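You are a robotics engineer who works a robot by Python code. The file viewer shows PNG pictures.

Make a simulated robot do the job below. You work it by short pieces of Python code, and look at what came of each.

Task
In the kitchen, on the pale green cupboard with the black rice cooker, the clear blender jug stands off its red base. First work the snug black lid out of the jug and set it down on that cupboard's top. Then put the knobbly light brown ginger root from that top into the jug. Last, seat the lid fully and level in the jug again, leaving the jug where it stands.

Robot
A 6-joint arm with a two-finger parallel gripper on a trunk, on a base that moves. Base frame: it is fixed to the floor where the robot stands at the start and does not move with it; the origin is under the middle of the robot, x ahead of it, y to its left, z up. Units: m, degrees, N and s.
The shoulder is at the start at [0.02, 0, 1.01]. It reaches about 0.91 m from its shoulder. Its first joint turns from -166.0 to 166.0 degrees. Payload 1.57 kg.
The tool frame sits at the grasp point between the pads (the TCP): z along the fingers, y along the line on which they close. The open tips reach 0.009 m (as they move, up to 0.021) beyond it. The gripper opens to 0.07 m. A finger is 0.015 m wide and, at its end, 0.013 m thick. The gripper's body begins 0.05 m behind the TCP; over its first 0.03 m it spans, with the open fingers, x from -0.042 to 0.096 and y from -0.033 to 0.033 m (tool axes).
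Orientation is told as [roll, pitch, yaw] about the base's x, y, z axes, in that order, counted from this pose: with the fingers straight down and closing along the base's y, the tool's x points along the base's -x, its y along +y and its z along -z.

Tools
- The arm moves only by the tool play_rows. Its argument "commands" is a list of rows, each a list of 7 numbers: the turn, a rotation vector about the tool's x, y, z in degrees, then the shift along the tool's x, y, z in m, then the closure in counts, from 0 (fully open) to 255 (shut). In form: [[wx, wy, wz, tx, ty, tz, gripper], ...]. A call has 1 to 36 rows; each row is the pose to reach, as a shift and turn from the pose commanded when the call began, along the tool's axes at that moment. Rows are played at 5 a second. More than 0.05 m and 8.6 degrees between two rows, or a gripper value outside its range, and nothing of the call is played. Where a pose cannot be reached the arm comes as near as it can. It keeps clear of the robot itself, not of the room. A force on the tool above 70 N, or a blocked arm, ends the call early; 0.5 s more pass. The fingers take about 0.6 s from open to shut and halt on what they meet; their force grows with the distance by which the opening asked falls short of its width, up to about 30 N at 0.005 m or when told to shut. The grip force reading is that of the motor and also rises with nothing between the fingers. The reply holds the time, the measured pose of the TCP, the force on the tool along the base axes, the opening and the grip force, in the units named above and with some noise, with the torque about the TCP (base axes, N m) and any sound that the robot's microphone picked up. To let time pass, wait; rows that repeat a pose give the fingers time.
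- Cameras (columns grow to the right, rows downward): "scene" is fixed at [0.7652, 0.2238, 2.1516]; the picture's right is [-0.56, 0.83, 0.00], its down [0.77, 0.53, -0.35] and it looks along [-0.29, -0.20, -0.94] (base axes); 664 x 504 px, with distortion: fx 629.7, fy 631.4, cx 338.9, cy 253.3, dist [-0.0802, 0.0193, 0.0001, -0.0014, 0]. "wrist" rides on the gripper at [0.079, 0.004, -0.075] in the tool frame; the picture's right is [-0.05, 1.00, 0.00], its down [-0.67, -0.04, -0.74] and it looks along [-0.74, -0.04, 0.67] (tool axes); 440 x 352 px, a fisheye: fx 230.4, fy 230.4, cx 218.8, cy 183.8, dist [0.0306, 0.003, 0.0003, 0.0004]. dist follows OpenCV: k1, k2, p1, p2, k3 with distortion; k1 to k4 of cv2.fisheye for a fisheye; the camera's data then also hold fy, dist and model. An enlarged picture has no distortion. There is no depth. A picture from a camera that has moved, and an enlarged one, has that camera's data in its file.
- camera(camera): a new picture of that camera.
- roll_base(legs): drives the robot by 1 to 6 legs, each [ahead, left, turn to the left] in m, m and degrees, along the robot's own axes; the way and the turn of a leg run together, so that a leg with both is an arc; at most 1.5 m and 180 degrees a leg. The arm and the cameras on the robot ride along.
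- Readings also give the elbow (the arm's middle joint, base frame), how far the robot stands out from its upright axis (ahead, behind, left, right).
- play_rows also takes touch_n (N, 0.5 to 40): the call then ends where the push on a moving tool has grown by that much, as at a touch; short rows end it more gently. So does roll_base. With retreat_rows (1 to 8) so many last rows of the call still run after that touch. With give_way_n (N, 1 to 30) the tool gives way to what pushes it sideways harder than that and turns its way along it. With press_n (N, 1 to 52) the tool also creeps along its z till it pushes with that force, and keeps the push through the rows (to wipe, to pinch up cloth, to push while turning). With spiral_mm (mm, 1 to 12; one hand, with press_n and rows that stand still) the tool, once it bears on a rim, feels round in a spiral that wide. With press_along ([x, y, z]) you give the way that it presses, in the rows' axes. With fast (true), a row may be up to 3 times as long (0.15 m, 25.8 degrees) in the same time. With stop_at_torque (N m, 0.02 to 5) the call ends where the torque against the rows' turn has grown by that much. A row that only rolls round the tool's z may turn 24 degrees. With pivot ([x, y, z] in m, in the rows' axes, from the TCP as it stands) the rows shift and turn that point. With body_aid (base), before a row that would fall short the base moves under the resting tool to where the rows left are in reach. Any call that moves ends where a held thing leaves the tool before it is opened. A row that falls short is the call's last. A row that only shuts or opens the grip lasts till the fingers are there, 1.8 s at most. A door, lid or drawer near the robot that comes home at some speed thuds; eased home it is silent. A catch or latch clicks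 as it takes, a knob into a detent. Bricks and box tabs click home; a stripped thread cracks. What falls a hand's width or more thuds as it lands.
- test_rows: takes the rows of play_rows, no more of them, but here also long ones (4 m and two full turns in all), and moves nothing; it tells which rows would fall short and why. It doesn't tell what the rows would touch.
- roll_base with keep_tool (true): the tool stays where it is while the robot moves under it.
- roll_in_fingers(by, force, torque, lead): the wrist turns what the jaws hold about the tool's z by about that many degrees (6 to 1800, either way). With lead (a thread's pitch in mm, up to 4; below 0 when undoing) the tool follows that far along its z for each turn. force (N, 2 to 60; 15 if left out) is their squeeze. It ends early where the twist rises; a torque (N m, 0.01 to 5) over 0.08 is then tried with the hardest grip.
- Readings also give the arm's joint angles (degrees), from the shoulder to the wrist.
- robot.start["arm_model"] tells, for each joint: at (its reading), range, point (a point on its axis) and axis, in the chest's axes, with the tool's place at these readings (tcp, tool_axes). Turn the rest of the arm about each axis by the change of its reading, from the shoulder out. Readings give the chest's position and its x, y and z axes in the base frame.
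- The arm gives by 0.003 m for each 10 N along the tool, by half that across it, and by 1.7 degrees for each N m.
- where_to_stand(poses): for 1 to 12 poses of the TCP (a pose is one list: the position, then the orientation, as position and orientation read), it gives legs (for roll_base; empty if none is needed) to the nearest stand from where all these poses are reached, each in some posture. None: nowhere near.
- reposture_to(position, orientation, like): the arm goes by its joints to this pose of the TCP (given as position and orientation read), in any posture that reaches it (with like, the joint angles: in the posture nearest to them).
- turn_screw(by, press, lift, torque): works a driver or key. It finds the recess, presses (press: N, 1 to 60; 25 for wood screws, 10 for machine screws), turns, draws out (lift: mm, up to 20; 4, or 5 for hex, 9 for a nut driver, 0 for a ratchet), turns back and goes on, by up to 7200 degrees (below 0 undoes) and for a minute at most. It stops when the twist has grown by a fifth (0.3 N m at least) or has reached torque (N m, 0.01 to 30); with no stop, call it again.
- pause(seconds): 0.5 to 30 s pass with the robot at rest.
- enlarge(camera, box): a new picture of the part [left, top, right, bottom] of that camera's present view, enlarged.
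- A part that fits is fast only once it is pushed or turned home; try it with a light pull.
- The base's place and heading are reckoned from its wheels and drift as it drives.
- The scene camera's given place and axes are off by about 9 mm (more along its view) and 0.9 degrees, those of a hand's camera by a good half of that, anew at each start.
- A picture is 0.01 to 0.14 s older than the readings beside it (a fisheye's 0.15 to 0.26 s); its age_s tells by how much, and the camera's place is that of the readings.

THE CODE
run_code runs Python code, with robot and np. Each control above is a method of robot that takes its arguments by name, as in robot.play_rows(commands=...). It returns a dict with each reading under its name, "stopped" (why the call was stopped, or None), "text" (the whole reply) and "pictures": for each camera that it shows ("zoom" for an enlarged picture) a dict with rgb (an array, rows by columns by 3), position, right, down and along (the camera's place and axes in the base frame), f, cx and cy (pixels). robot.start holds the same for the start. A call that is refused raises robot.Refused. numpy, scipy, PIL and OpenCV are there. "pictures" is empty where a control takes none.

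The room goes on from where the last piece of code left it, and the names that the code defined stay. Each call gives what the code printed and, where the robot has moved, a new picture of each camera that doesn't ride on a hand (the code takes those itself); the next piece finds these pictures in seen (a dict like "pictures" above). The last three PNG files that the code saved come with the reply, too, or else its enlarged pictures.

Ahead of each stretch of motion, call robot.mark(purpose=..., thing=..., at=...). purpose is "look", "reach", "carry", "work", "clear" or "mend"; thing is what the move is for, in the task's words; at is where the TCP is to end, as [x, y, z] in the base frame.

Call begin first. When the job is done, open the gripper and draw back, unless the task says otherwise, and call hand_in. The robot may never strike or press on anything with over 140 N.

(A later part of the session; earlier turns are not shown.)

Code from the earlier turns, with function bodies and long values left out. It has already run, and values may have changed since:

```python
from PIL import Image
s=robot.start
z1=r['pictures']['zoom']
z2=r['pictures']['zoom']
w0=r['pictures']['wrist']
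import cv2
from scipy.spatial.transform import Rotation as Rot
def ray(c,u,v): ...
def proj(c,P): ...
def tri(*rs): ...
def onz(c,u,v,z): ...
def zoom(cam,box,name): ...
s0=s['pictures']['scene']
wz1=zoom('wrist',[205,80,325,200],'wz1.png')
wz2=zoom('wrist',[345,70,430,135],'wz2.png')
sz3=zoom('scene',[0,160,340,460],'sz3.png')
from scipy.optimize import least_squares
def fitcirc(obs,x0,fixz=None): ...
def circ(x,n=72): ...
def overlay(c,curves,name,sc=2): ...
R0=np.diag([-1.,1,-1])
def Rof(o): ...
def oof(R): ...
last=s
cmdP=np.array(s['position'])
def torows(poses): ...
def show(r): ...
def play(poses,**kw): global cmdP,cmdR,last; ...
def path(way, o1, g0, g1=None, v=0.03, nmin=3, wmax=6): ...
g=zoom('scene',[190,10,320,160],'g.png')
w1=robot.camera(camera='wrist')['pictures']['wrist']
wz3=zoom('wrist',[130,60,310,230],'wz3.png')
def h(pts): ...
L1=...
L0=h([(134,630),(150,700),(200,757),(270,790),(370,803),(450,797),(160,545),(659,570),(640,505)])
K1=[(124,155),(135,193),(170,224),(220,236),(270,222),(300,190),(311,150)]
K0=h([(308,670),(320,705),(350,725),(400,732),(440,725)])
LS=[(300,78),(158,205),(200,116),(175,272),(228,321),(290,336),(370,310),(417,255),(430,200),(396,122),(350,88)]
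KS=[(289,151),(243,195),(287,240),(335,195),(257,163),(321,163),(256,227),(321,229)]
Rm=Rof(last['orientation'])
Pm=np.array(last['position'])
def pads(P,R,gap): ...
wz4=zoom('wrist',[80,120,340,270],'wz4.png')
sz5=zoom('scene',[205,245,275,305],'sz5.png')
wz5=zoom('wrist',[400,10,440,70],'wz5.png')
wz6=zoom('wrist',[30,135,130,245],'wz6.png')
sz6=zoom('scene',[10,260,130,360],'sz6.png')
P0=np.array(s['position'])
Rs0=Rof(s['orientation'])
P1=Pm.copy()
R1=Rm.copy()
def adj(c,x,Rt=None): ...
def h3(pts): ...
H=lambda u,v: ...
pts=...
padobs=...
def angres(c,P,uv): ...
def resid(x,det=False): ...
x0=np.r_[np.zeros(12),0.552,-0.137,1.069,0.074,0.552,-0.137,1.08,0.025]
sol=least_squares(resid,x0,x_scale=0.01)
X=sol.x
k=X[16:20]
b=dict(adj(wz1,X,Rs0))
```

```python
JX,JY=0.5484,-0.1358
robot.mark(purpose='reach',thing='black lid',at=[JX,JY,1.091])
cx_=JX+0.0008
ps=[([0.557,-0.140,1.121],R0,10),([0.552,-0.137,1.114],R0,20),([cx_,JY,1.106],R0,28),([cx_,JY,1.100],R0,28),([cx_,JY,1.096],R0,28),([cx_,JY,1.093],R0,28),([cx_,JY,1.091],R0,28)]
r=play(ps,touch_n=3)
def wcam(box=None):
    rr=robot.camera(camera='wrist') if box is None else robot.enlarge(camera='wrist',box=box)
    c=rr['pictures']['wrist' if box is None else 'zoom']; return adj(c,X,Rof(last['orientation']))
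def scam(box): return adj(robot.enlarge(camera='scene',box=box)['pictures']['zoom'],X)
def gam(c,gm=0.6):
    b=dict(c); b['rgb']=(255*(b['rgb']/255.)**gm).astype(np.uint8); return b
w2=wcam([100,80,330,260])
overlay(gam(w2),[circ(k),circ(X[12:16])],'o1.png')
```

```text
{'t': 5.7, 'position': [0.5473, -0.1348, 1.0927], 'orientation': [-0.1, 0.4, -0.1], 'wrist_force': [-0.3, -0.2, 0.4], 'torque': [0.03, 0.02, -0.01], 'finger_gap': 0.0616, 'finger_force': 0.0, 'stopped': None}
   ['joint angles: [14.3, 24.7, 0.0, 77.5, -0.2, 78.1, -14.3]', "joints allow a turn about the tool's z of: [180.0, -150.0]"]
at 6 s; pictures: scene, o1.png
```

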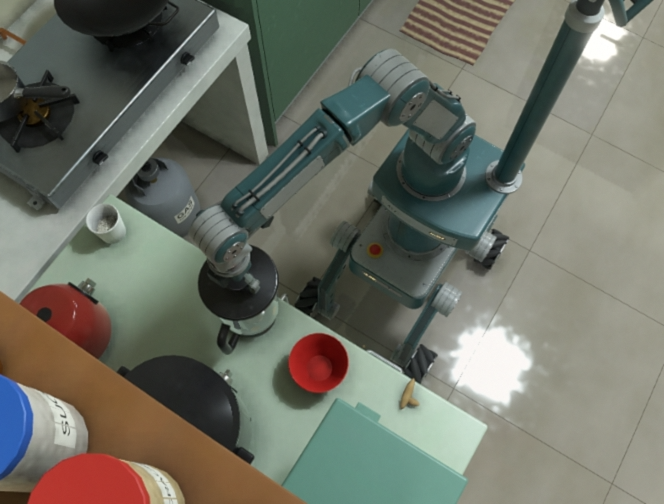

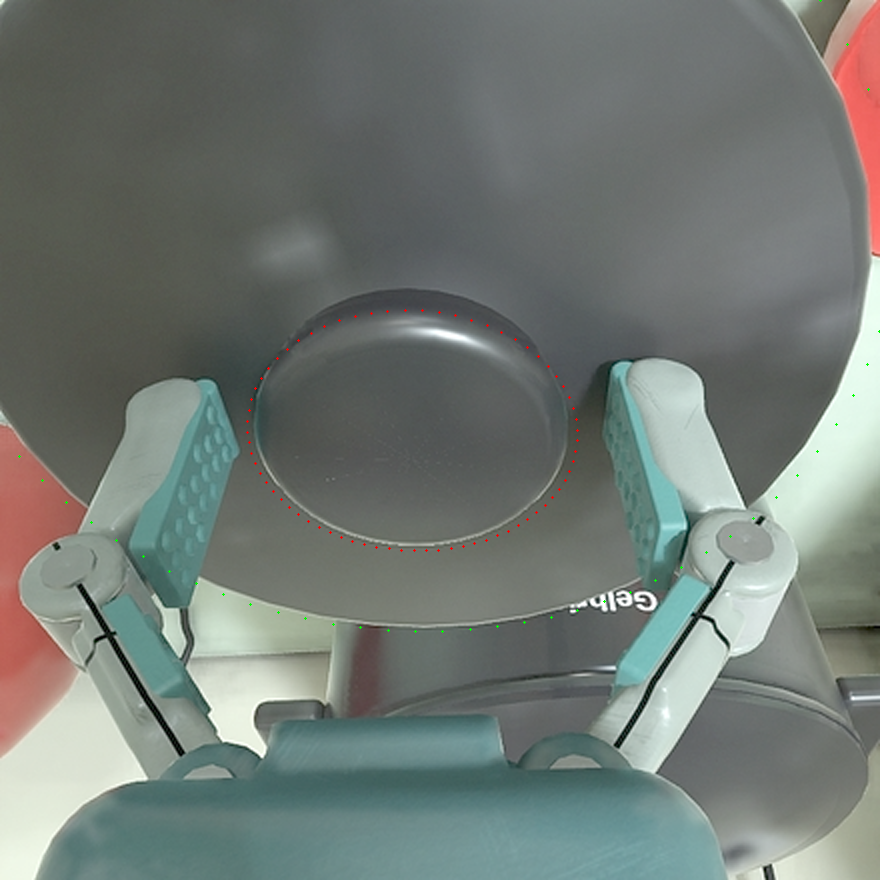

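```python
K2=h([(255,420),(265,468),(300,510),(350,536),(420,546),(490,530),(540,490),(563,450),(568,420)])
L2=h([(0,422),(40,468),(80,502),(230,592),(320,617),(430,627),(520,619),(600,597),(790,472),(835,395),(864,300),(867,200),(840,90),(795,5)])
w1a=adj(w1,X,R1);wz3a=adj(wz3,X,R1);wz1a=adj(wz1,X,Rs0);z1a=adj(z1,X)
print(fitcirc([(w2,K2),(wz3a,K1)],k)); print(fitcirc([(w2,L2),(w1a,L1)],X[12:16]))
print(fitcirc([(w2,K2),(wz3a,K1),(wz1a,K0),(z1a,KS)],k)); print(fitcirc([(w2,L2),(w1a,L1),(wz1a,L0),(z1a,LS)],X[12:16]))
for z in (1.07,1.075,1.08,1.085,1.09): print(z,fitcirc([(w2,K2)],k,z)[0][[0,1,3]],fitcirc([(w2,L2)],k,z)[0][[0,1,3]],onz(w2,*H(410,289),z),onz(wz3a,*H(432,114),z),onz(wz1a,*H(405,588),z))
print(onz(w2,*H(216,382),1.081),onz(w2,*H(240,452),1.081),onz(w2,*H(610,364),1.081),onz(w2,*H(604,438),1.081))
```

```text
(array([ 0.55  , -0.136 ,  1.0858,  0.0245]), np.float64(0.0006642288513977912))
(array([ 0.5511, -0.1368,  1.0696,  0.0753]), np.float64(0.0010865956038456806))
(array([ 0.5487, -0.1359,  1.0872,  0.0247]), np.float64(0.000884788360949228))
(array([ 0.5488, -0.1364,  1.0729,  0.0733]), np.float64(0.0011867914612818436))
1.07 [ 0.5654 -0.1385  0.0286] [ 0.5521 -0.1367  0.074 ] [ 0.5317 -0.1353  1.07  ] [ 0.5285 -0.1347  1.07  ] [ 0.5341 -0.1338  1.07  ]
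1.075 [ 0.5606 -0.1378  0.0272] [ 0.548  -0.1361  0.0704] [ 0.5285 -0.1349  1.075 ] [ 0.5268 -0.1347  1.075 ] [ 0.5297 -0.135   1.075 ]
1.08 [ 0.5558 -0.1372  0.0258] [ 0.5438 -0.1356  0.0667] [ 0.5254 -0.1344  1.08  ] [ 0.525  -0.1346  1.08  ] [ 0.5252 -0.1362  1.08  ]
1.085 [ 0.5511 -0.1366  0.0244] [ 0.5397 -0.1351  0.0631] [ 0.5223 -0.1339  1.085 ] [ 0.5232 -0.1345  1.085 ] [ 0.5208 -0.1374  1.085 ]
1.09 [ 0.5463 -0.136   0.023 ] [ 0.5355 -0.1345  0.0595] [ 0.5191 -0.1334  1.09  ] [ 0.5215 -0.1345  1.09  ] [ 0.5163 -0.1386  1.09  ]
[ 0.5393 -0.1652  1.081 ] [ 0.5542 -0.1654  1.081 ] [ 0.539  -0.1057  1.081 ] [ 0.5542 -0.1051  1.081 ]
at 6 s; pictures: none, as the robot has not moved
```

```python
ref_s=scam([190,230,310,360]); Image.fromarray(ref_s['rgb']).save('ref_s.png')
p=cmdP+[0.0022,-0.0007,0.0]
robot.mark(purpose='reach',thing='black lid',at=list(map(float,p)))
r=play([(p,R0,45),(p,R0,70),(p,R0,110),(p,R0,130),(p,R0,130)])
w3=wcam([100,80,330,260])
overlay(gam(w3),[circ([0.5497,-0.136,1.0858,0.0245])],'o1.png')
```

```text
{'t': 7.2, 'position': [0.5489, -0.1361, 1.0948], 'orientation': [0.1, 0.1, 0.0], 'wrist_force': [-1.0, 0.3, 4.4], 'torque': [0.0, 0.03, 0.02], 'finger_gap': 0.051, 'finger_force': 27.6, 'stopped': None}
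   ['mean force: [-0.99, 0.64, 4.72]', 'joint angles: [14.5, 25.0, 0.0, 76.7, 0.0, 78.4, -14.5]', "joints allow a turn about the tool's z of: [180.0, -150.0]"]
at 7 s; pictures: scene, ref_s.png, o1.png
```

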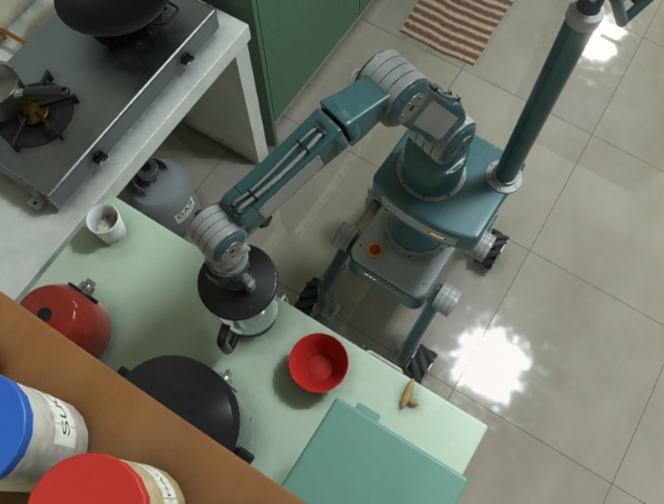

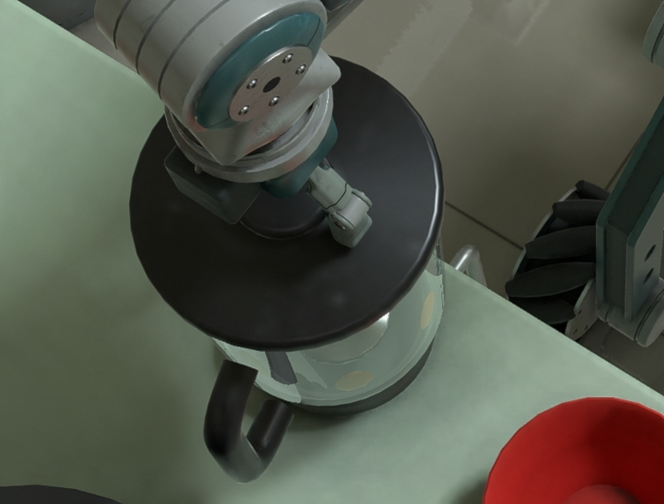

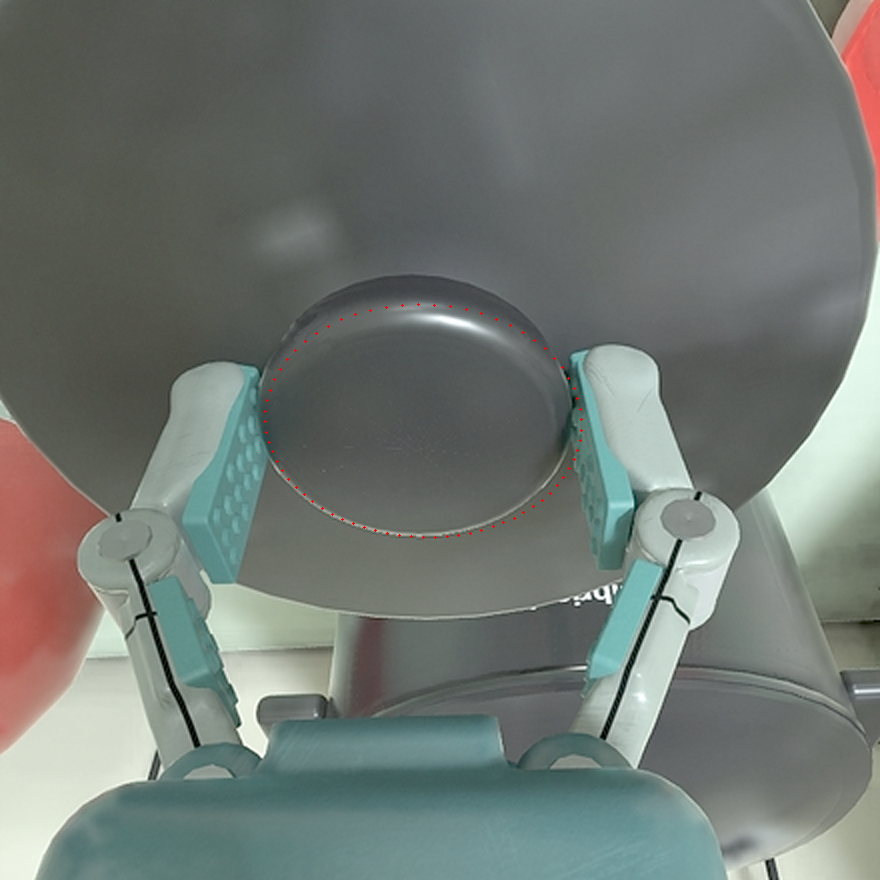

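```python
seatP=np.array(last['position']); seatCmd=cmdP.copy(); G=140
ref_s=scam([190,230,310,360])
robot.mark(purpose='work',thing='black lid',at=[float(cmdP[0]),float(cmdP[1]),1.13])
p0=cmdP.copy()
r=play([(p0+[-0.001*i/6,0,0.0015*i],R0,G) for i in range(1,7)])
def chk():
    global w4,cur
    cur=scam([190,230,310,360]); w4=wcam([100,80,330,260])
    a=cv2.cvtColor(gam(ref_s)['rgb'],cv2.COLOR_RGB2GRAY);b=cv2.cvtColor(gam(cur)['rgb'],cv2.COLOR_RGB2GRAY)
    Image.fromarray(np.dstack([a,b,b])).save('d1.png')
    a=cv2.cvtColor(gam(w3)['rgb'],cv2.COLOR_RGB2GRAY);b=cv2.cvtColor(gam(w4)['rgb'],cv2.COLOR_RGB2GRAY)
    Image.fromarray(np.dstack([a,b,b])).resize((660,660),Image.BICUBIC).save('d2.png')
chk()
```

```text
{'t': 8.8, 'position': [0.5494, -0.1362, 1.1017], 'orientation': [0.1, 0.1, 0.0], 'wrist_force': [-0.5, -0.2, -1.1], 'torque': [-0.02, 0.02, 0.01], 'finger_gap': 0.051, 'finger_force': 27.4, 'stopped': None}
   ['joint angles: [14.5, 24.8, 0.0, 75.8, 0.0, 79.6, -14.5]', "joints allow a turn about the tool's z of: [180.0, -150.0]"]
at 9 s; pictures: scene, d1.png, d2.png
```

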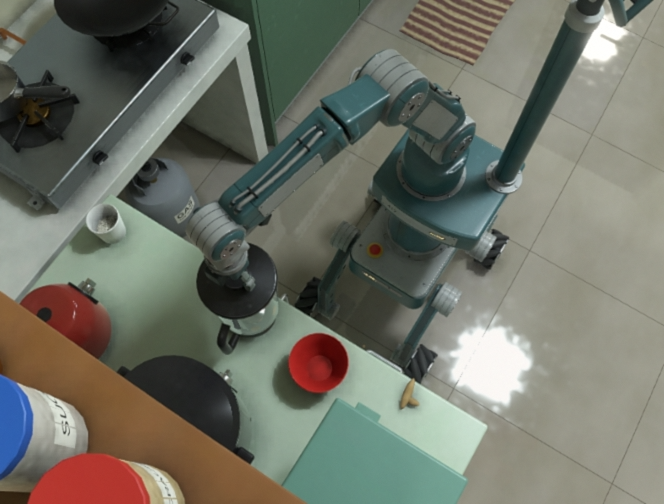

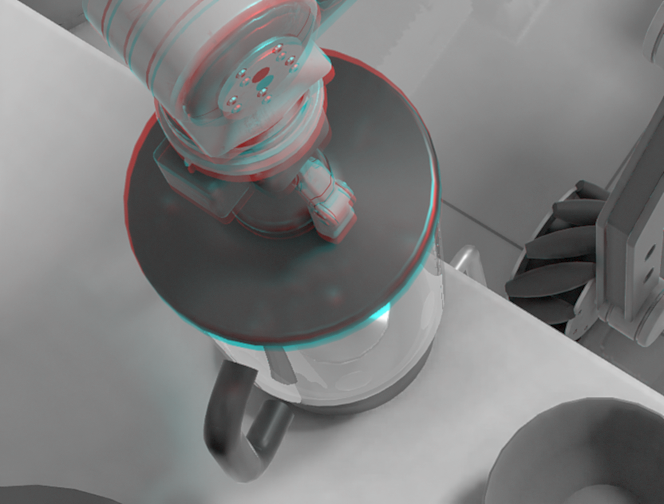

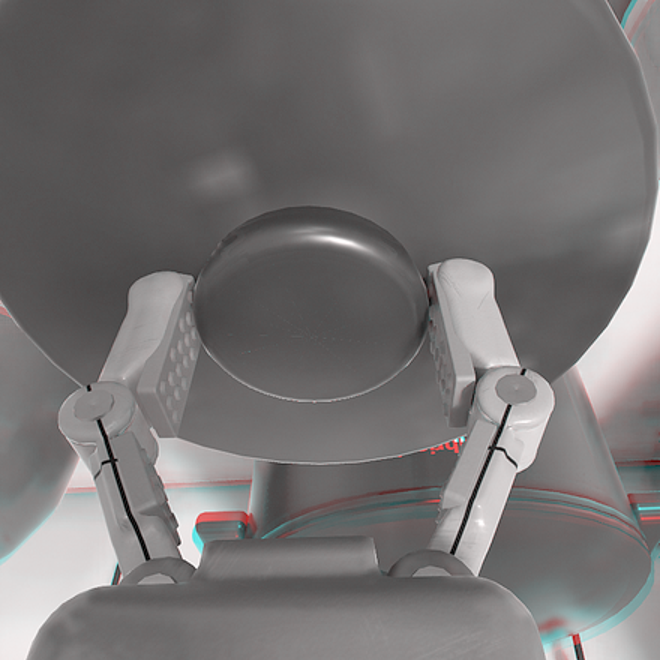

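```python
p0=cmdP.copy()
robot.mark(purpose='work',thing='black lid',at=[float(p0[0]),float(p0[1]),1.145])
r=play([(p0+[0,0,dz],R0,G) for dz in (0.003,0.007,0.012,0.017,0.022,0.027,0.032,0.037,0.042,0.045)],touch_n=8)
chk()
Image.fromarray(gam(cur)['rgb']).save('d1.png')
sc=adj(robot.camera(camera='scene')['pictures']['scene'],X)
overlay(sc,[circ([0.59,-0.335,0.855,0.074])],'o1.png',1)
```

```text
{'t': 11.3, 'position': [0.5499, -0.1363, 1.1457], 'orientation': [0.1, 0.1, 0.0], 'wrist_force': [-0.1, -0.1, -1.8], 'torque': [0.0, -0.01, 0.02], 'finger_gap': 0.051, 'finger_force': 27.4, 'stopped': None}
   ['joint angles: [14.5, 24.8, 0.0, 68.7, 0.0, 86.6, -14.5]', "joints allow a turn about the tool's z of: [180.0, -150.0]"]
at 11 s; pictures: scene, d2.png, d1.png, o1.png
```

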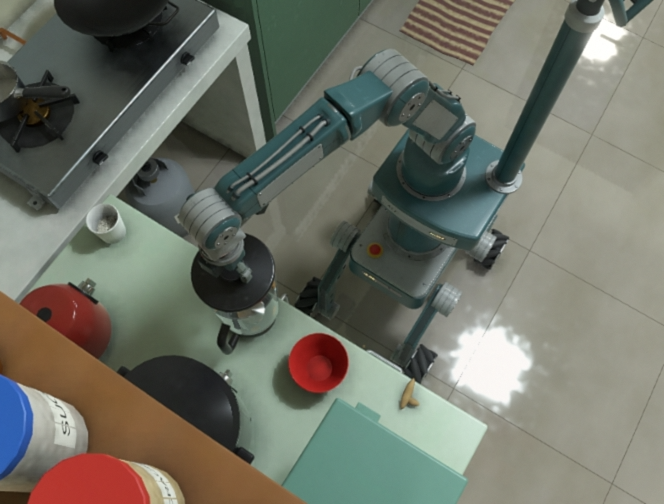

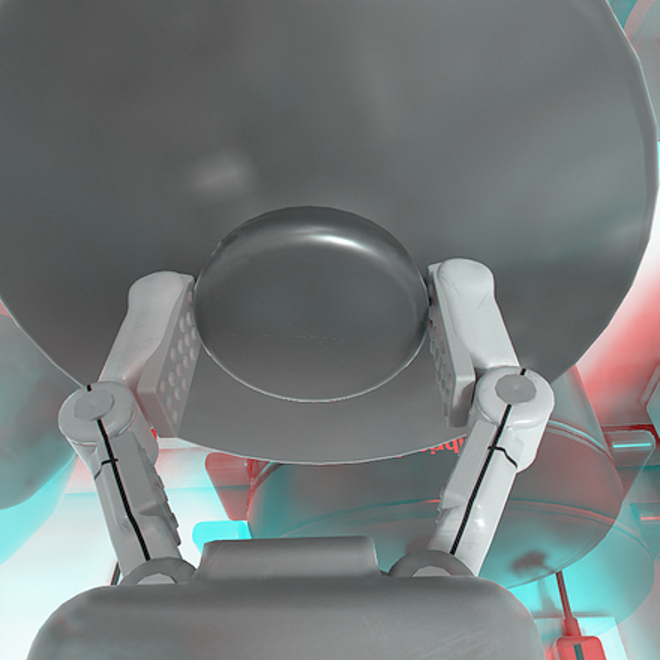

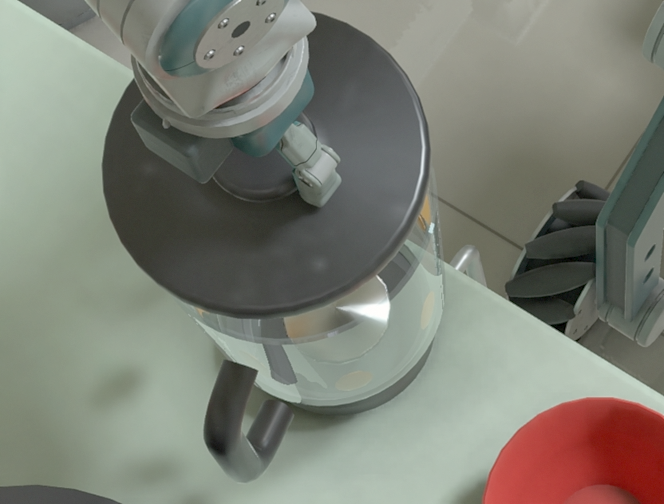

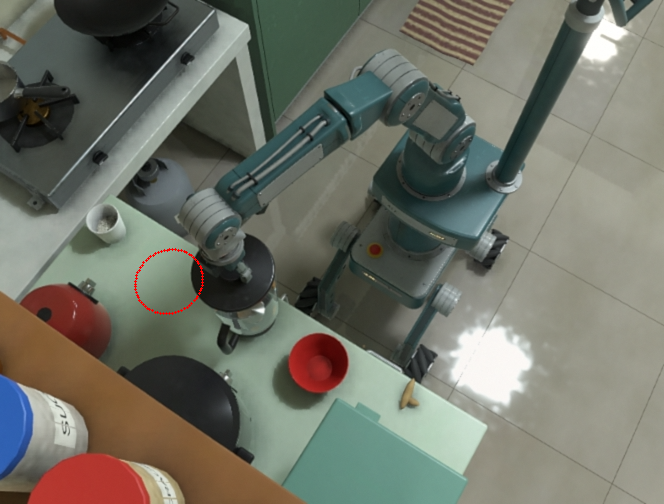

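```python
LX,LY=0.592,-0.338
robot.mark(purpose='carry',thing='black lid',at=[LX,LY,0.90])
ps=path([[0.56,-0.21,1.153],[0.58,-0.30,1.135],[LX-0.002,LY+0.003,1.06],[LX,LY,0.925]],[0,0,0],G,v=0.04)
print(len(ps),robot.test_rows(commands=torows(ps))['text'])
r=play(ps)
if not r['stopped']:
    r=play([([LX,LY,z],R0,G) for z in np.arange(0.922,0.875,-0.003)],touch_n=3)
chk()
zz=scam([110,200,310,360]); Image.fromarray(gam(zz,0.8)['rgb']).save('d1.png')
```

```text
15 every row is in reach
{'t': 15.3, 'position': [0.5904, -0.3364, 0.9256], 'orientation': [0.1, 0.1, 0.0], 'wrist_force': [-0.5, -0.2, -1.1], 'torque': [-0.02, -0.01, 0.01], 'finger_gap': 0.051, 'finger_force': 27.8, 'stopped': None}
   ['joint angles: [30.6, 52.4, 0.0, 56.7, -0.1, 71.0, -30.6]', "joints allow a turn about the tool's z of: [200.0, -140.0]"]
{'t': 17.9, 'position': [0.5905, -0.3363, 0.9012], 'orientation': [0.1, 0.1, 0.0], 'wrist_force': [0.9, -0.1, 0.0], 'torque': [0.05, -0.03, -0.02], 'finger_gap': 0.051, 'finger_force': 27.8, 'stopped': "stopped in row 10: the force on the tool changed by as much as was asked; the commanded pose now lies on the row's line, as far along as the tool got"}
   ['joint angles: [30.6, 53.9, 0.0, 57.9, -0.1, 68.3, -30.5]', "joints allow a turn about the tool's z of: [200.0, -140.0]", "stopped in row 10: the force on the tool changed by as much as was asked; the commanded pose now lies on the row's line, as far along as the tool got"]
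at 18 s; pictures: scene, d2.png, d1.png
```

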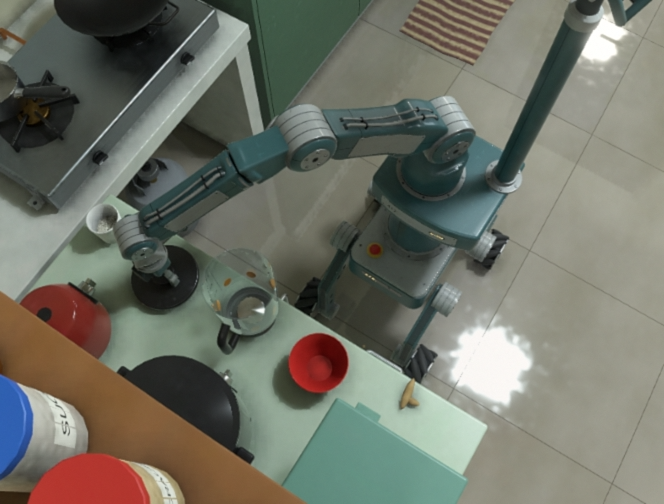

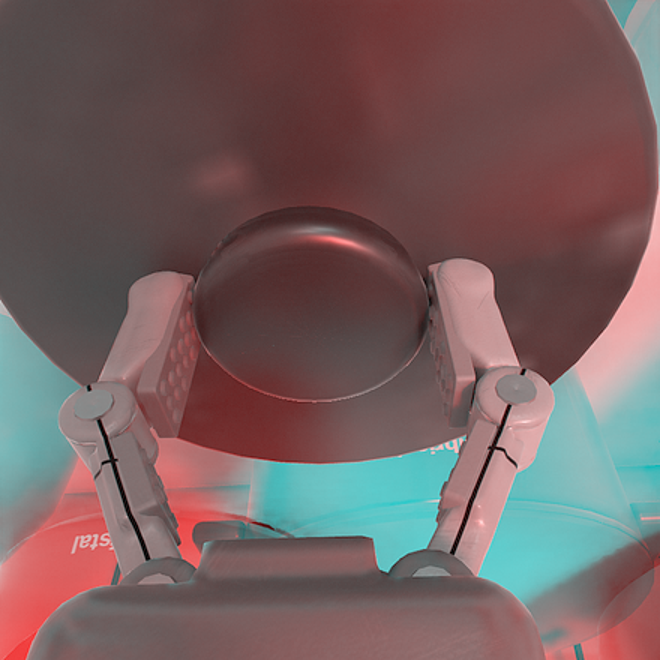

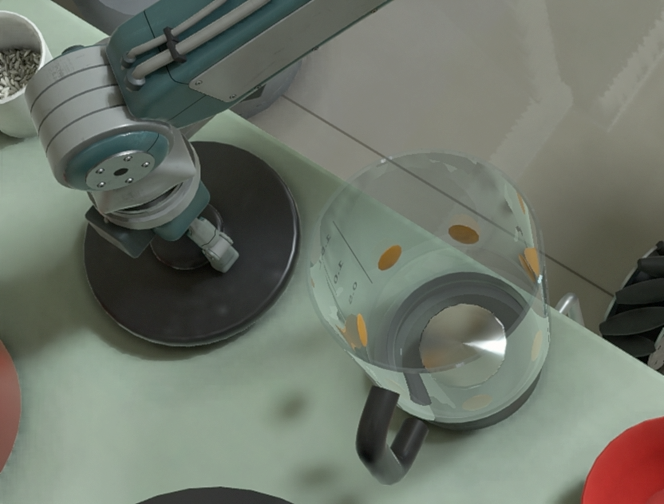

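```python
cmdP=np.array([LX,LY,0.9008]);cmdR=R0.copy()
downP=np.array(last['position']); w_down=w4
P2=downP.copy();R2=Rof(last['orientation'])
hz=scam([105,205,205,305]); overlay(gam(hz),[],'hz.png',2)
jz=scam([195,240,295,345])
overlay(jz,[circ([0.549,-0.136,1.067,0.072]),circ([0.549,-0.136,0.89,0.031]),circ([0.549,-0.136,0.857,0.054])],'jz.png',2)
z2a=adj(z2,X)
gn=np.array([0.4763,0.2199,0.8685]);gf=np.array([0.5444,0.2316,0.8685]);ga=(gf-gn)/np.linalg.norm(gf-gn);gp=np.array([-ga[1],ga[0],0])
for uv in [(336,263),(320,295),(360,275),(350,311),(382,302),(346,232),(313,190),(293,235),(280,280),(355,190)]:
    p=onz(z2a,*uv,0.8685)-gn; print(uv,round(p@ga,4),round(p@gp,4))
def toolray(c,uv,P,R):
    o,d=ray(c,*uv); return R.T@(o-P),R.T@d
print('box',tri(toolray(adj(g,X),(295,313),P0,Rs0),toolray(adj(sz5,X),(92,345),P1,R1),toolray(zz,(136,257),P2,R2)))
```

```text
(336, 263) 0.0383 0.0095
(320, 295) 0.0513 0.0084
(360, 275) 0.0388 0.0191
(350, 311) 0.0522 0.0204
(382, 302) 0.0445 0.0299
(346, 232) 0.0264 0.0087
(313, 190) 0.0172 -0.0079
(293, 235) 0.0353 -0.0086
(280, 280) 0.0523 -0.0069
(355, 190) 0.0109 0.0061
box (array([-0.0401,  0.0147, -0.0628]), [np.float64(0.0006993976615897892), np.float64(0.0006440003868041931), np.float64(0.0009927504486798506)])
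at 18 s; pictures: hz.png, jz.png
```

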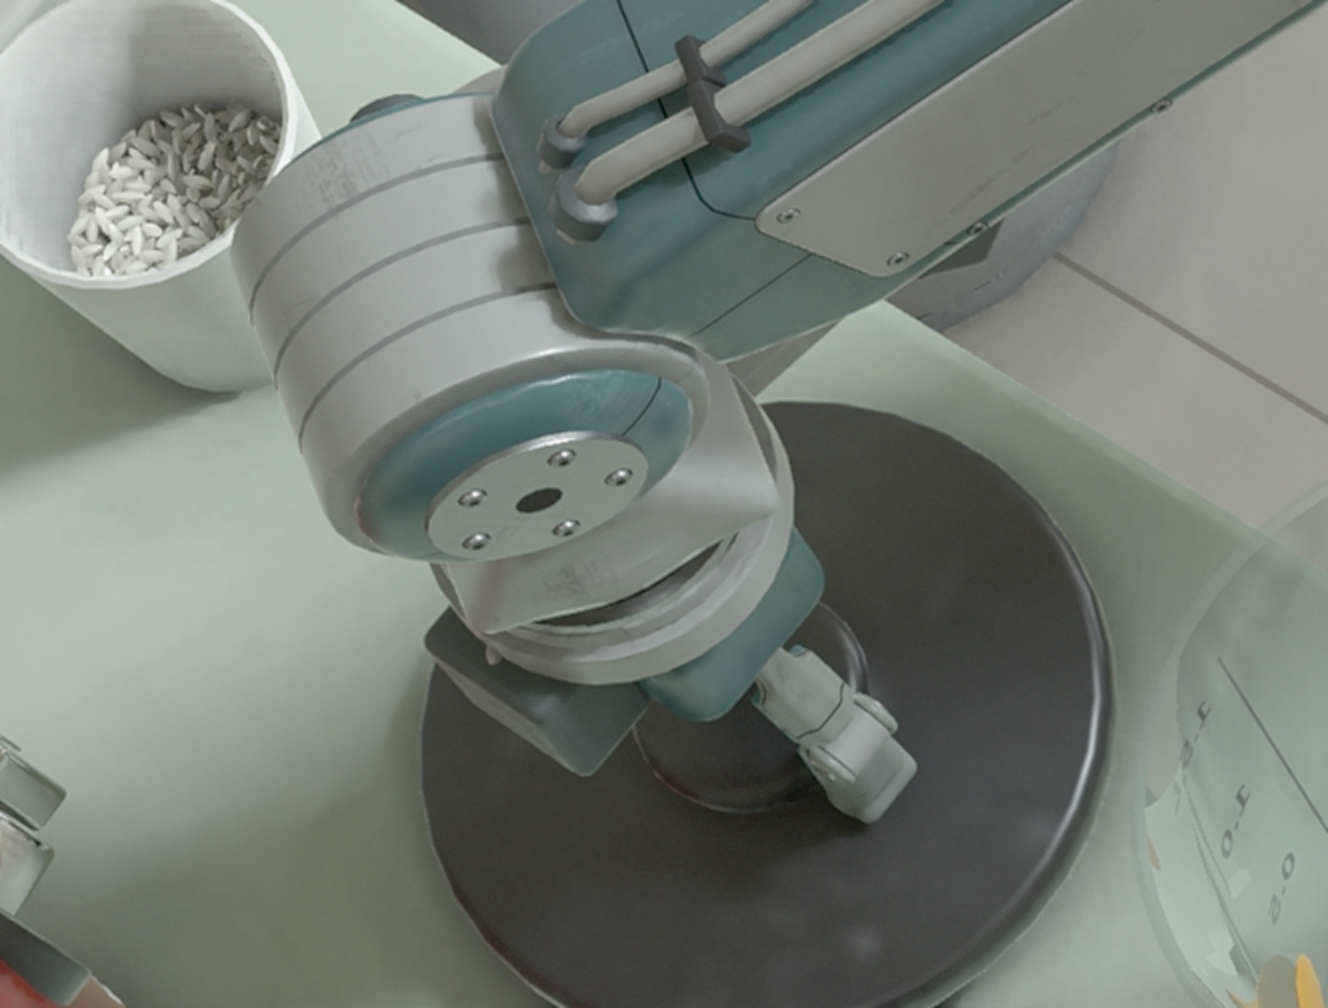

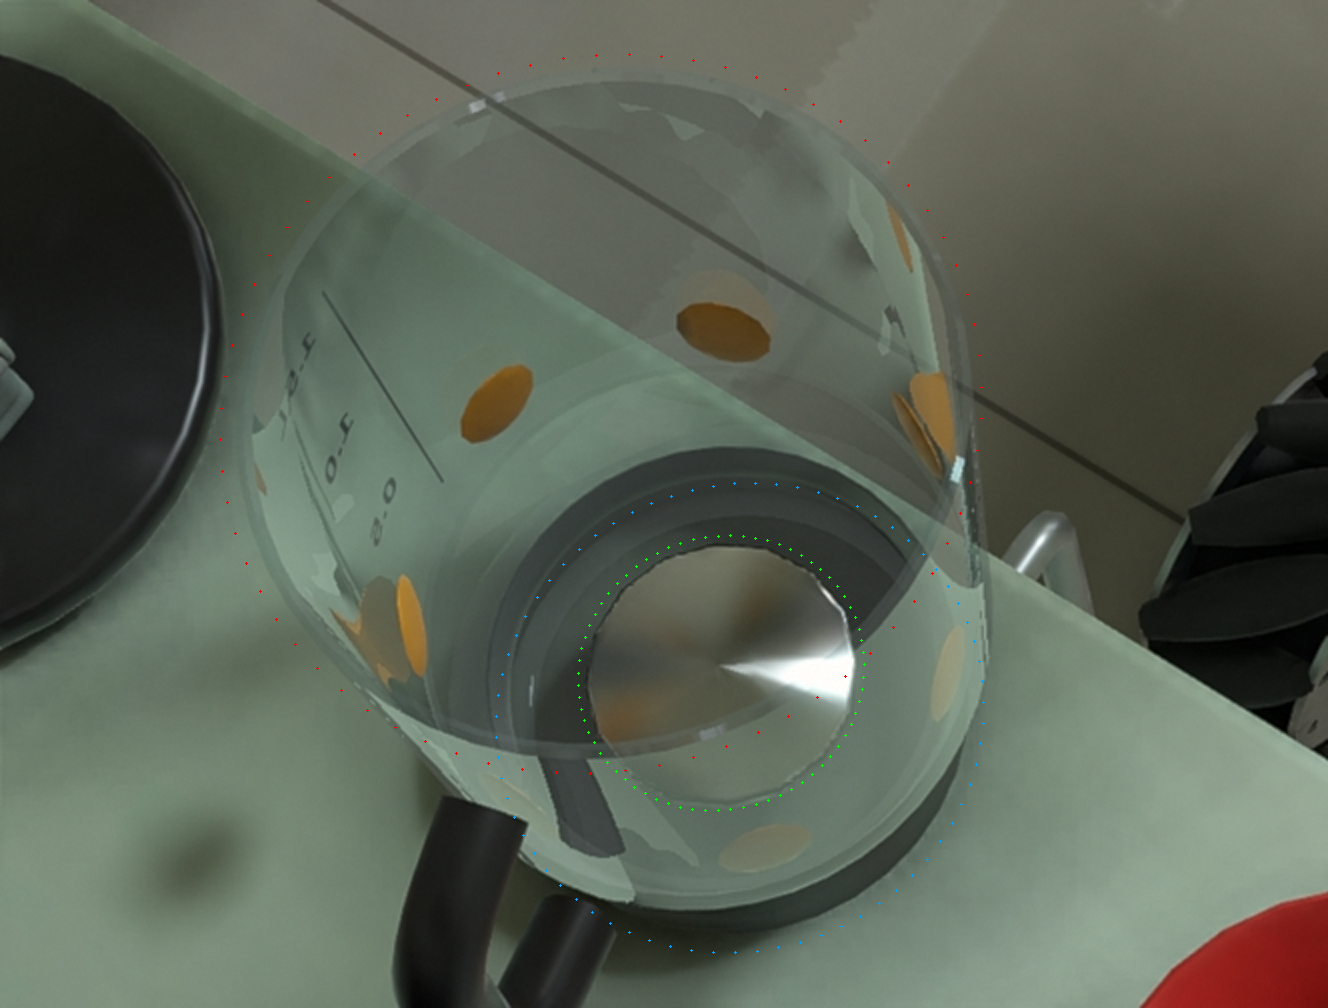

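```python
og=[0,-25,9.75]; Rg=Rof(og); zt=Rg[:,2]
g0=gn+0.025*ga; grasp=g0-0.013*zt; pre=grasp-0.055*zt
print(grasp,pre)
print(robot.test_rows(commands=torows([([0.51,-0.14,1.15],R0,0),(pre,Rg,0),(grasp,Rg,0),([0.53,-0.136,1.15],Rof([0,20,0]),0),([0.533,-0.136,1.005],Rof([0,20,0]),0)]))['text'])
robot.mark(purpose='clear',thing='black lid',at=[LX,LY,0.925])
r=play([(cmdP.copy(),R0,22),(cmdP.copy(),R0,22),(cmdP+[0,0,0.008],R0,22),([LX,LY,0.925],R0,22)])
w_rel=wcam([100,60,330,260]); Image.fromarray(gam(w_rel)['rgb']).save('rel.png')
if r['finger_gap']>0.058 and not r['stopped']:
    robot.mark(purpose='reach',thing='ginger root',at=list(map(float,grasp)))
    ps=path([[0.582,-0.33,1.0],[0.555,-0.28,1.105],[0.51,-0.14,1.145],[0.47,0.05,1.11],[0.455,0.19,1.01],pre],og,22,110,v=0.046)
    t=robot.test_rows(commands=torows(ps))['text']; print(len(ps),t)
    if 'every row' in t:
        r=play(ps)
        w5=wcam([140,70,290,220]); overlay(w5,[np.array([gn,gf,g0,[0.5146,0.2567,0.868]])],'w5.png')
        w5f=wcam(); overlay(w5f,[],'w5f.png')
```

```text
[0.4955 0.2232 0.8803] [0.4726 0.2193 0.9301]
every row is in reach
{'t': 19.4, 'position': [0.5905, -0.3377, 0.9281], 'orientation': [0.2, 0.1, 0.0], 'wrist_force': [0.2, -0.5, 0.6], 'torque': [-0.02, 0.01, 0.02], 'finger_gap': 0.0635, 'finger_force': 0.1, 'stopped': None}
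   ['joint angles: [30.6, 52.6, 0.0, 56.3, -0.1, 71.3, -30.6]', "joints allow a turn about the tool's z of: [200.0, -140.0]"]
27 every row is in reach
{'t': 25.8, 'position': [0.4707, 0.2198, 0.9315], 'orientation': [0.1, -24.8, 9.4], 'wrist_force': [0.8, 0.1, -0.4], 'torque': [0.0, -0.05, 0.0], 'finger_gap': 0.0405, 'finger_force': 0.2, 'stopped': None}
   ['joint angles: [-29.0, 18.5, 0.0, 118.3, -22.6, 21.0, 39.1]', "joints allow a turn about the tool's z of: [130.0, -210.0]"]
at 26 s; pictures: scene, rel.png, w5.png, w5f.png
```

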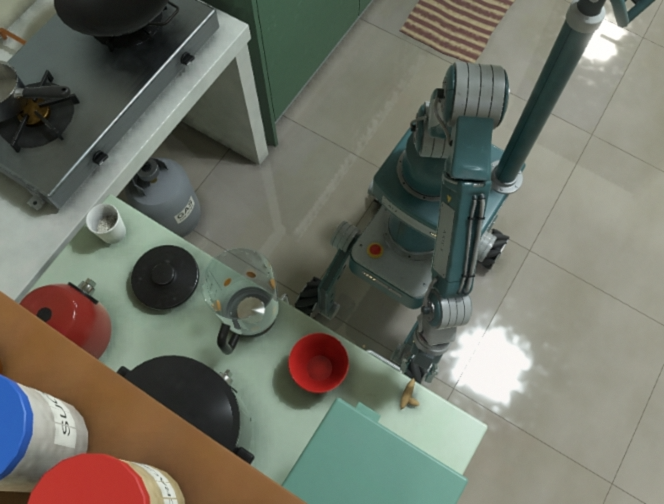

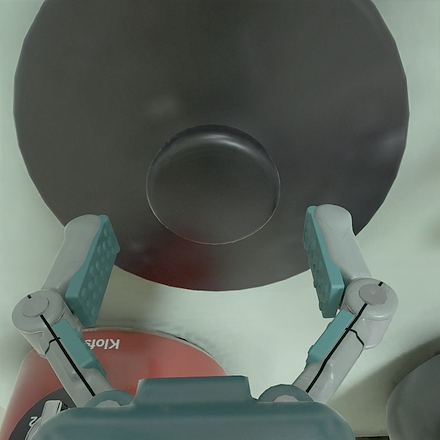

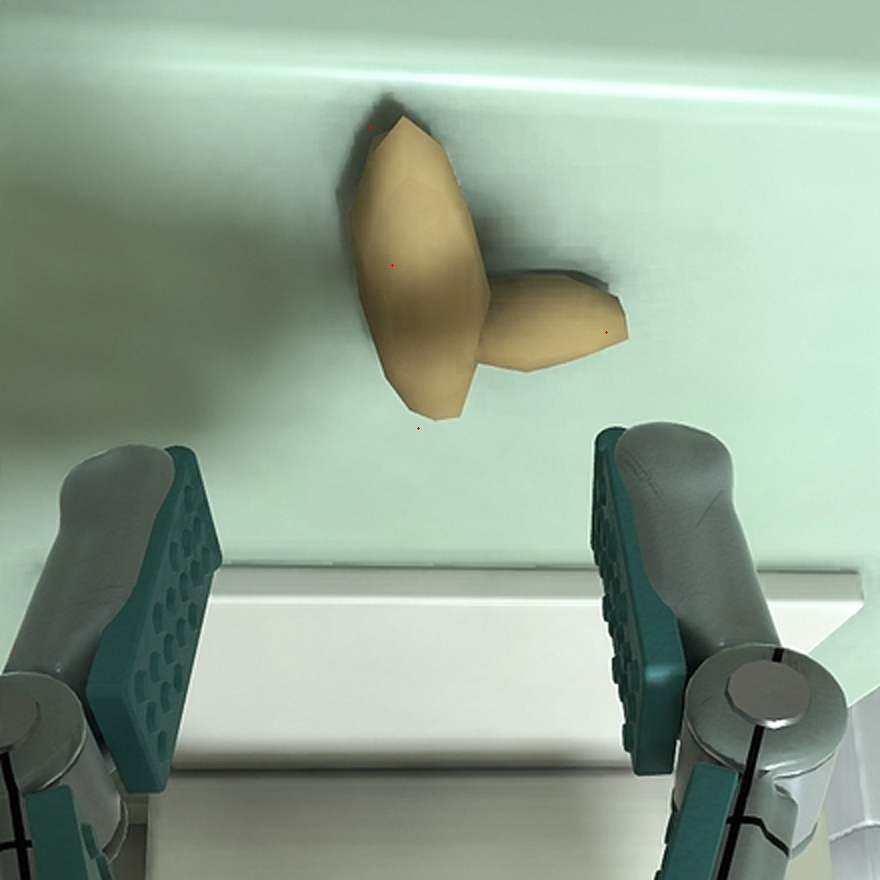

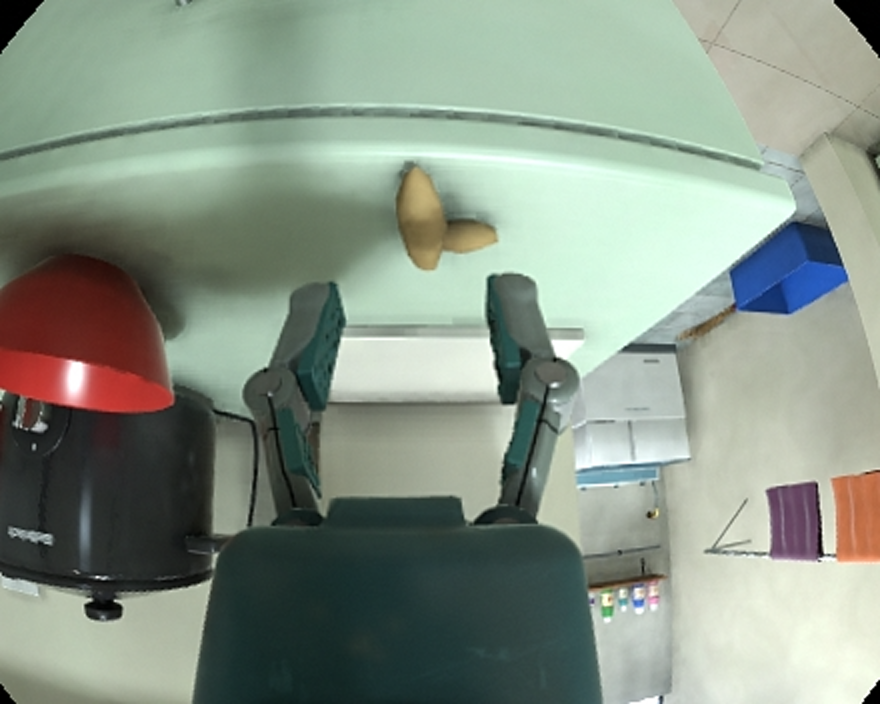

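```python
wz2a=adj(wz2,X,Rs0);wz5a=adj(wz5,X,R1)
def t3(a,b,c,d): 
    return tri(*[ray(w5,*H(*a))]*6,ray(z2a,*b),ray(wz2a,*c),ray(wz5a,*H(*d)))
A=t3((403,117),(351,156),(153,211),(584,537));B=t3((440,419),(281,331),(121,284),(428,784));C=t3((626,325),(382,302),(167,252),(569,682))
print(A[0],A[1][5:],B[0],B[1][5:],C[0],C[1][5:],sep='\n')
print('corner',tri(*[ray(w5f,*H(795,205))]*3,ray(adj(s0,X),487,427),ray(wz2a,348,193)))
print('plate bottom corner', tri(ray(w5,*H(862,572)),ray(wz2a,187,350)))
for uv in [(352,215),(358,290),(490,295),(470,210),(487,277),(478,363)]: print(uv,onz(w5,*H(*uv),0.867))
lz=scam([120,235,210,320]); overlay(gam(lz),[circ([0.591,-0.3363,1.0858-0.1936,0.0245]),circ([0.591,-0.3363,1.072-0.1936,0.0735])],'lz.png',1)
```

```text
[0.4765 0.223  0.8665]
[np.float64(0.000709279837091728), np.float64(0.0029962234907262067), np.float64(0.0016311852862641515), np.float64(0.000884291709079201)]
[0.5449 0.2347 0.8663]
[np.float64(0.0007977204605938321), np.float64(0.0030178890234406047), np.float64(0.002062365217198314), np.float64(0.0004733167394526949)]
[0.5147 0.2592 0.8666]
[np.float64(0.0006347209501769224), np.float64(0.002263639303317123), np.float64(0.002045491751985875), np.float64(0.0006644611719761217)]
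corner (array([0.4758, 0.3957, 0.8535]), [np.float64(4.936414786145025e-05), np.float64(4.936414786145025e-05), np.float64(4.936414786145025e-05), np.float64(0.0003111904817226265), np.float64(0.0003572267385953677)])
plate bottom corner (array([0.6311, 0.3531, 0.8572]), [np.float64(0.0013856262042403463), np.float64(0.0013856262042402127)])
(352, 215) [0.4934 0.2186 0.867 ]
(358, 290) [0.5091 0.2201 0.867 ]
(490, 295) [0.5086 0.2386 0.867 ]
(470, 210) [0.491  0.2334 0.867 ]
(487, 277) [0.5046 0.2375 0.867 ]
(478, 363) [0.5262 0.2393 0.867 ]
at 26 s; pictures: lz.png
```

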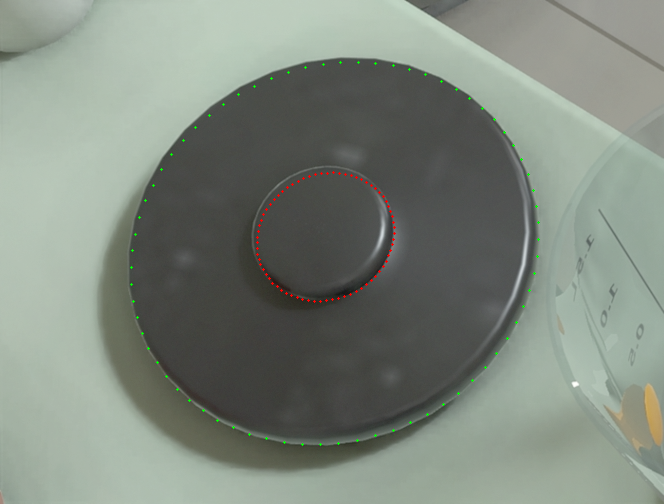

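```python
grasp=np.array([0.4957,0.2264,0.8788])
robot.mark(purpose='reach',thing='ginger root',at=list(map(float,grasp)))
ps=[(grasp-d*zt+[0,dy,0],Rg,gg) for d,dy,gg in ((0.048,-0.002,112),(0.034,-0.001,118),(0.02,0,124),(0.009,0,128),(0.003,0,130),(0,0,130))]
r=play(ps)
w6=wcam([140,90,290,240]); overlay(w6,[],'w6.png')
if not r['stopped'] and r['wrist_force'][2]<4:
    r=play([(grasp,Rg,160),(grasp,Rg,185),(grasp,Rg,208),(grasp,Rg,208)])
    w7=wcam([140,90,290,240]); overlay(w7,[],'w7.png')
    gz=scam([370,350,460,430]); overlay(gz,[],'gz.png',1)
```

```text
{'t': 27.3, 'position': [0.4924, 0.2271, 0.8809], 'orientation': [0.0, -24.6, 9.4], 'wrist_force': [-0.3, -0.1, 0.2], 'torque': [0.05, 0.05, 0.02], 'finger_gap': 0.0361, 'finger_force': 0.0, 'stopped': None}
   ['joint angles: [-28.4, 27.0, 0.0, 115.2, -28.6, 16.3, 44.9]', "joints allow a turn about the tool's z of: [130.0, -220.0]"]
{'t': 29.1, 'position': [0.4937, 0.2279, 0.8821], 'orientation': [-0.1, -24.8, 9.5], 'wrist_force': [-0.3, -2.0, 3.0], 'torque': [-0.01, -0.01, -0.01], 'finger_gap': 0.0178, 'finger_force': 21.0, 'stopped': None}
   ['mean force: [0.0, -0.83, 2.17]', 'joint angles: [-28.4, 26.7, 0.0, 115.4, -29.8, 16.1, 46.1]', "joints allow a turn about the tool's z of: [130.0, -220.0]"]
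at 29 s; pictures: scene, w6.png, w7.png, gz.png
```

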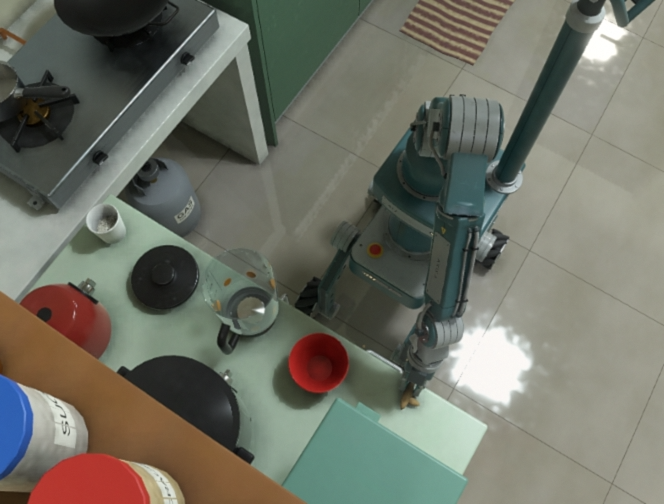

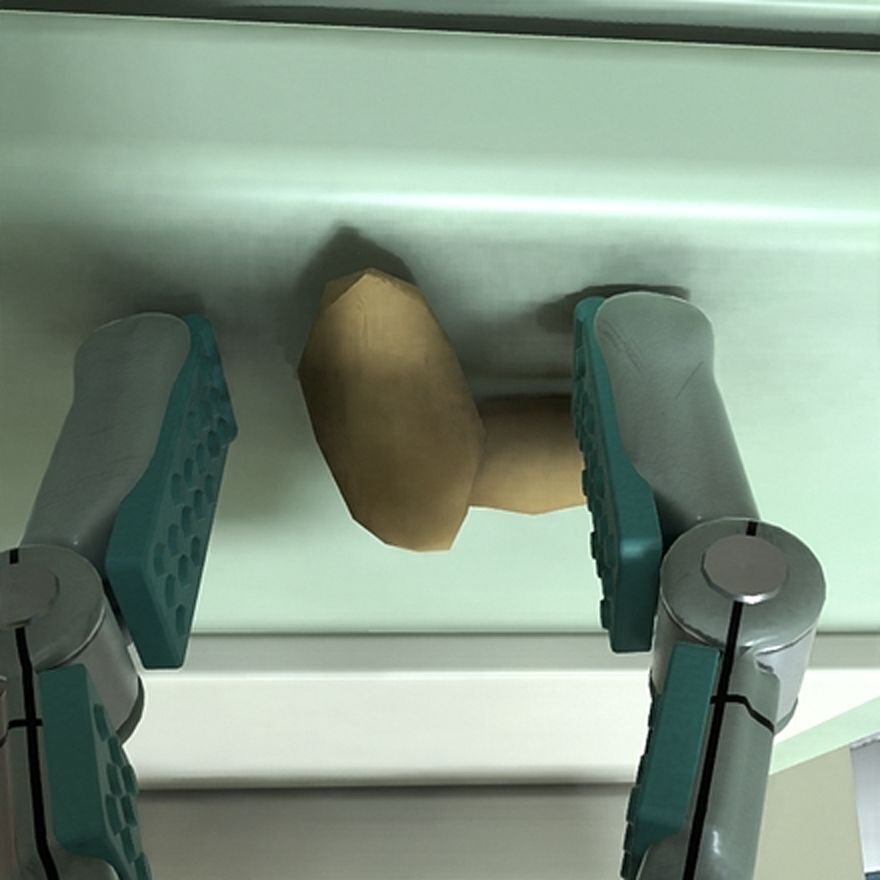

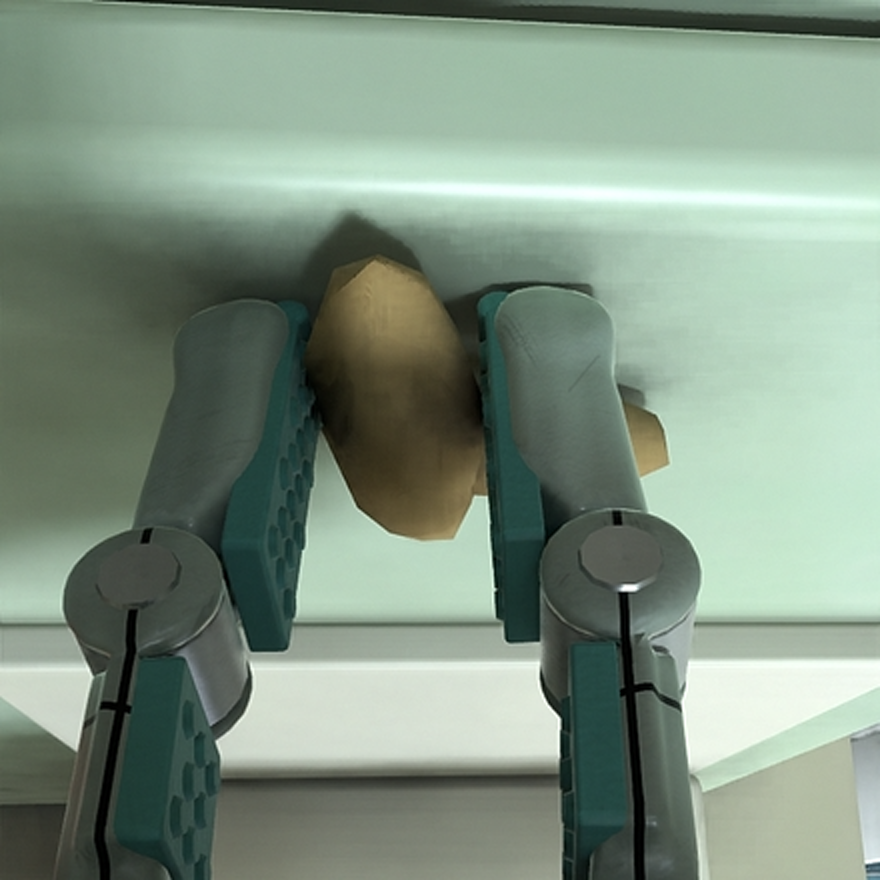

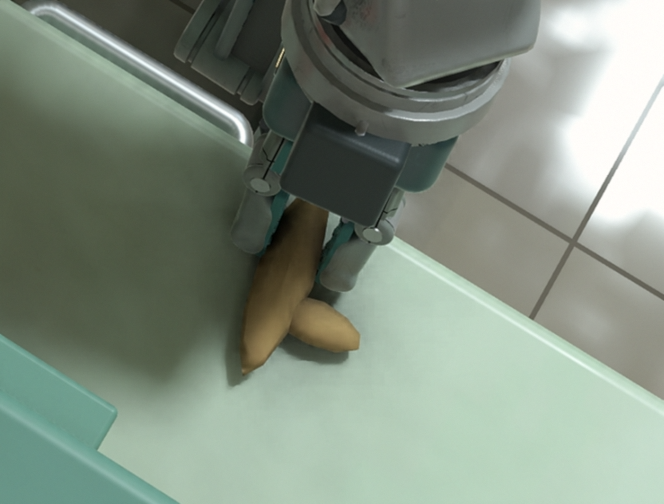

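```python
oj=[0,20,0];Rj=Rof(oj)
robot.mark(purpose='carry',thing='ginger root',at=[0.533,-0.137,1.007])
ps=path([[0.488,0.222,0.94],[0.48,0.16,1.06],[0.50,0.02,1.15],[0.525,-0.09,1.158],[0.533,-0.137,1.135]],oj,208,v=0.04)
t=robot.test_rows(commands=torows(ps))['text']; print(len(ps),t)
if 'every row' in t:
    r=play(ps)
    w8=wcam(); overlay(w8,[circ([0.549,-0.136,1.067,0.069]),circ([0.549,-0.136,0.89,0.029])],'w8.png')
    jz2=scam([160,200,320,360]); overlay(jz2,[circ([0.549,-0.136,1.067,0.069])],'jz2.png',2)
```

```text
20 every row is in reach
{'t': 34.2, 'position': [0.5311, -0.1366, 1.1357], 'orientation': [-0.1, 20.0, 0.0], 'wrist_force': [-0.4, -0.3, -0.5], 'torque': [0.03, -0.05, 0.04], 'finger_gap': 0.0178, 'finger_force': 21.4, 'stopped': None}
   ['joint angles: [13.4, 33.6, 0.0, 58.2, -4.9, 107.6, -14.1]', "joints allow a turn about the tool's z of: [180.0, -150.0]"]
at 34 s; pictures: scene, w8.png, jz2.png
```

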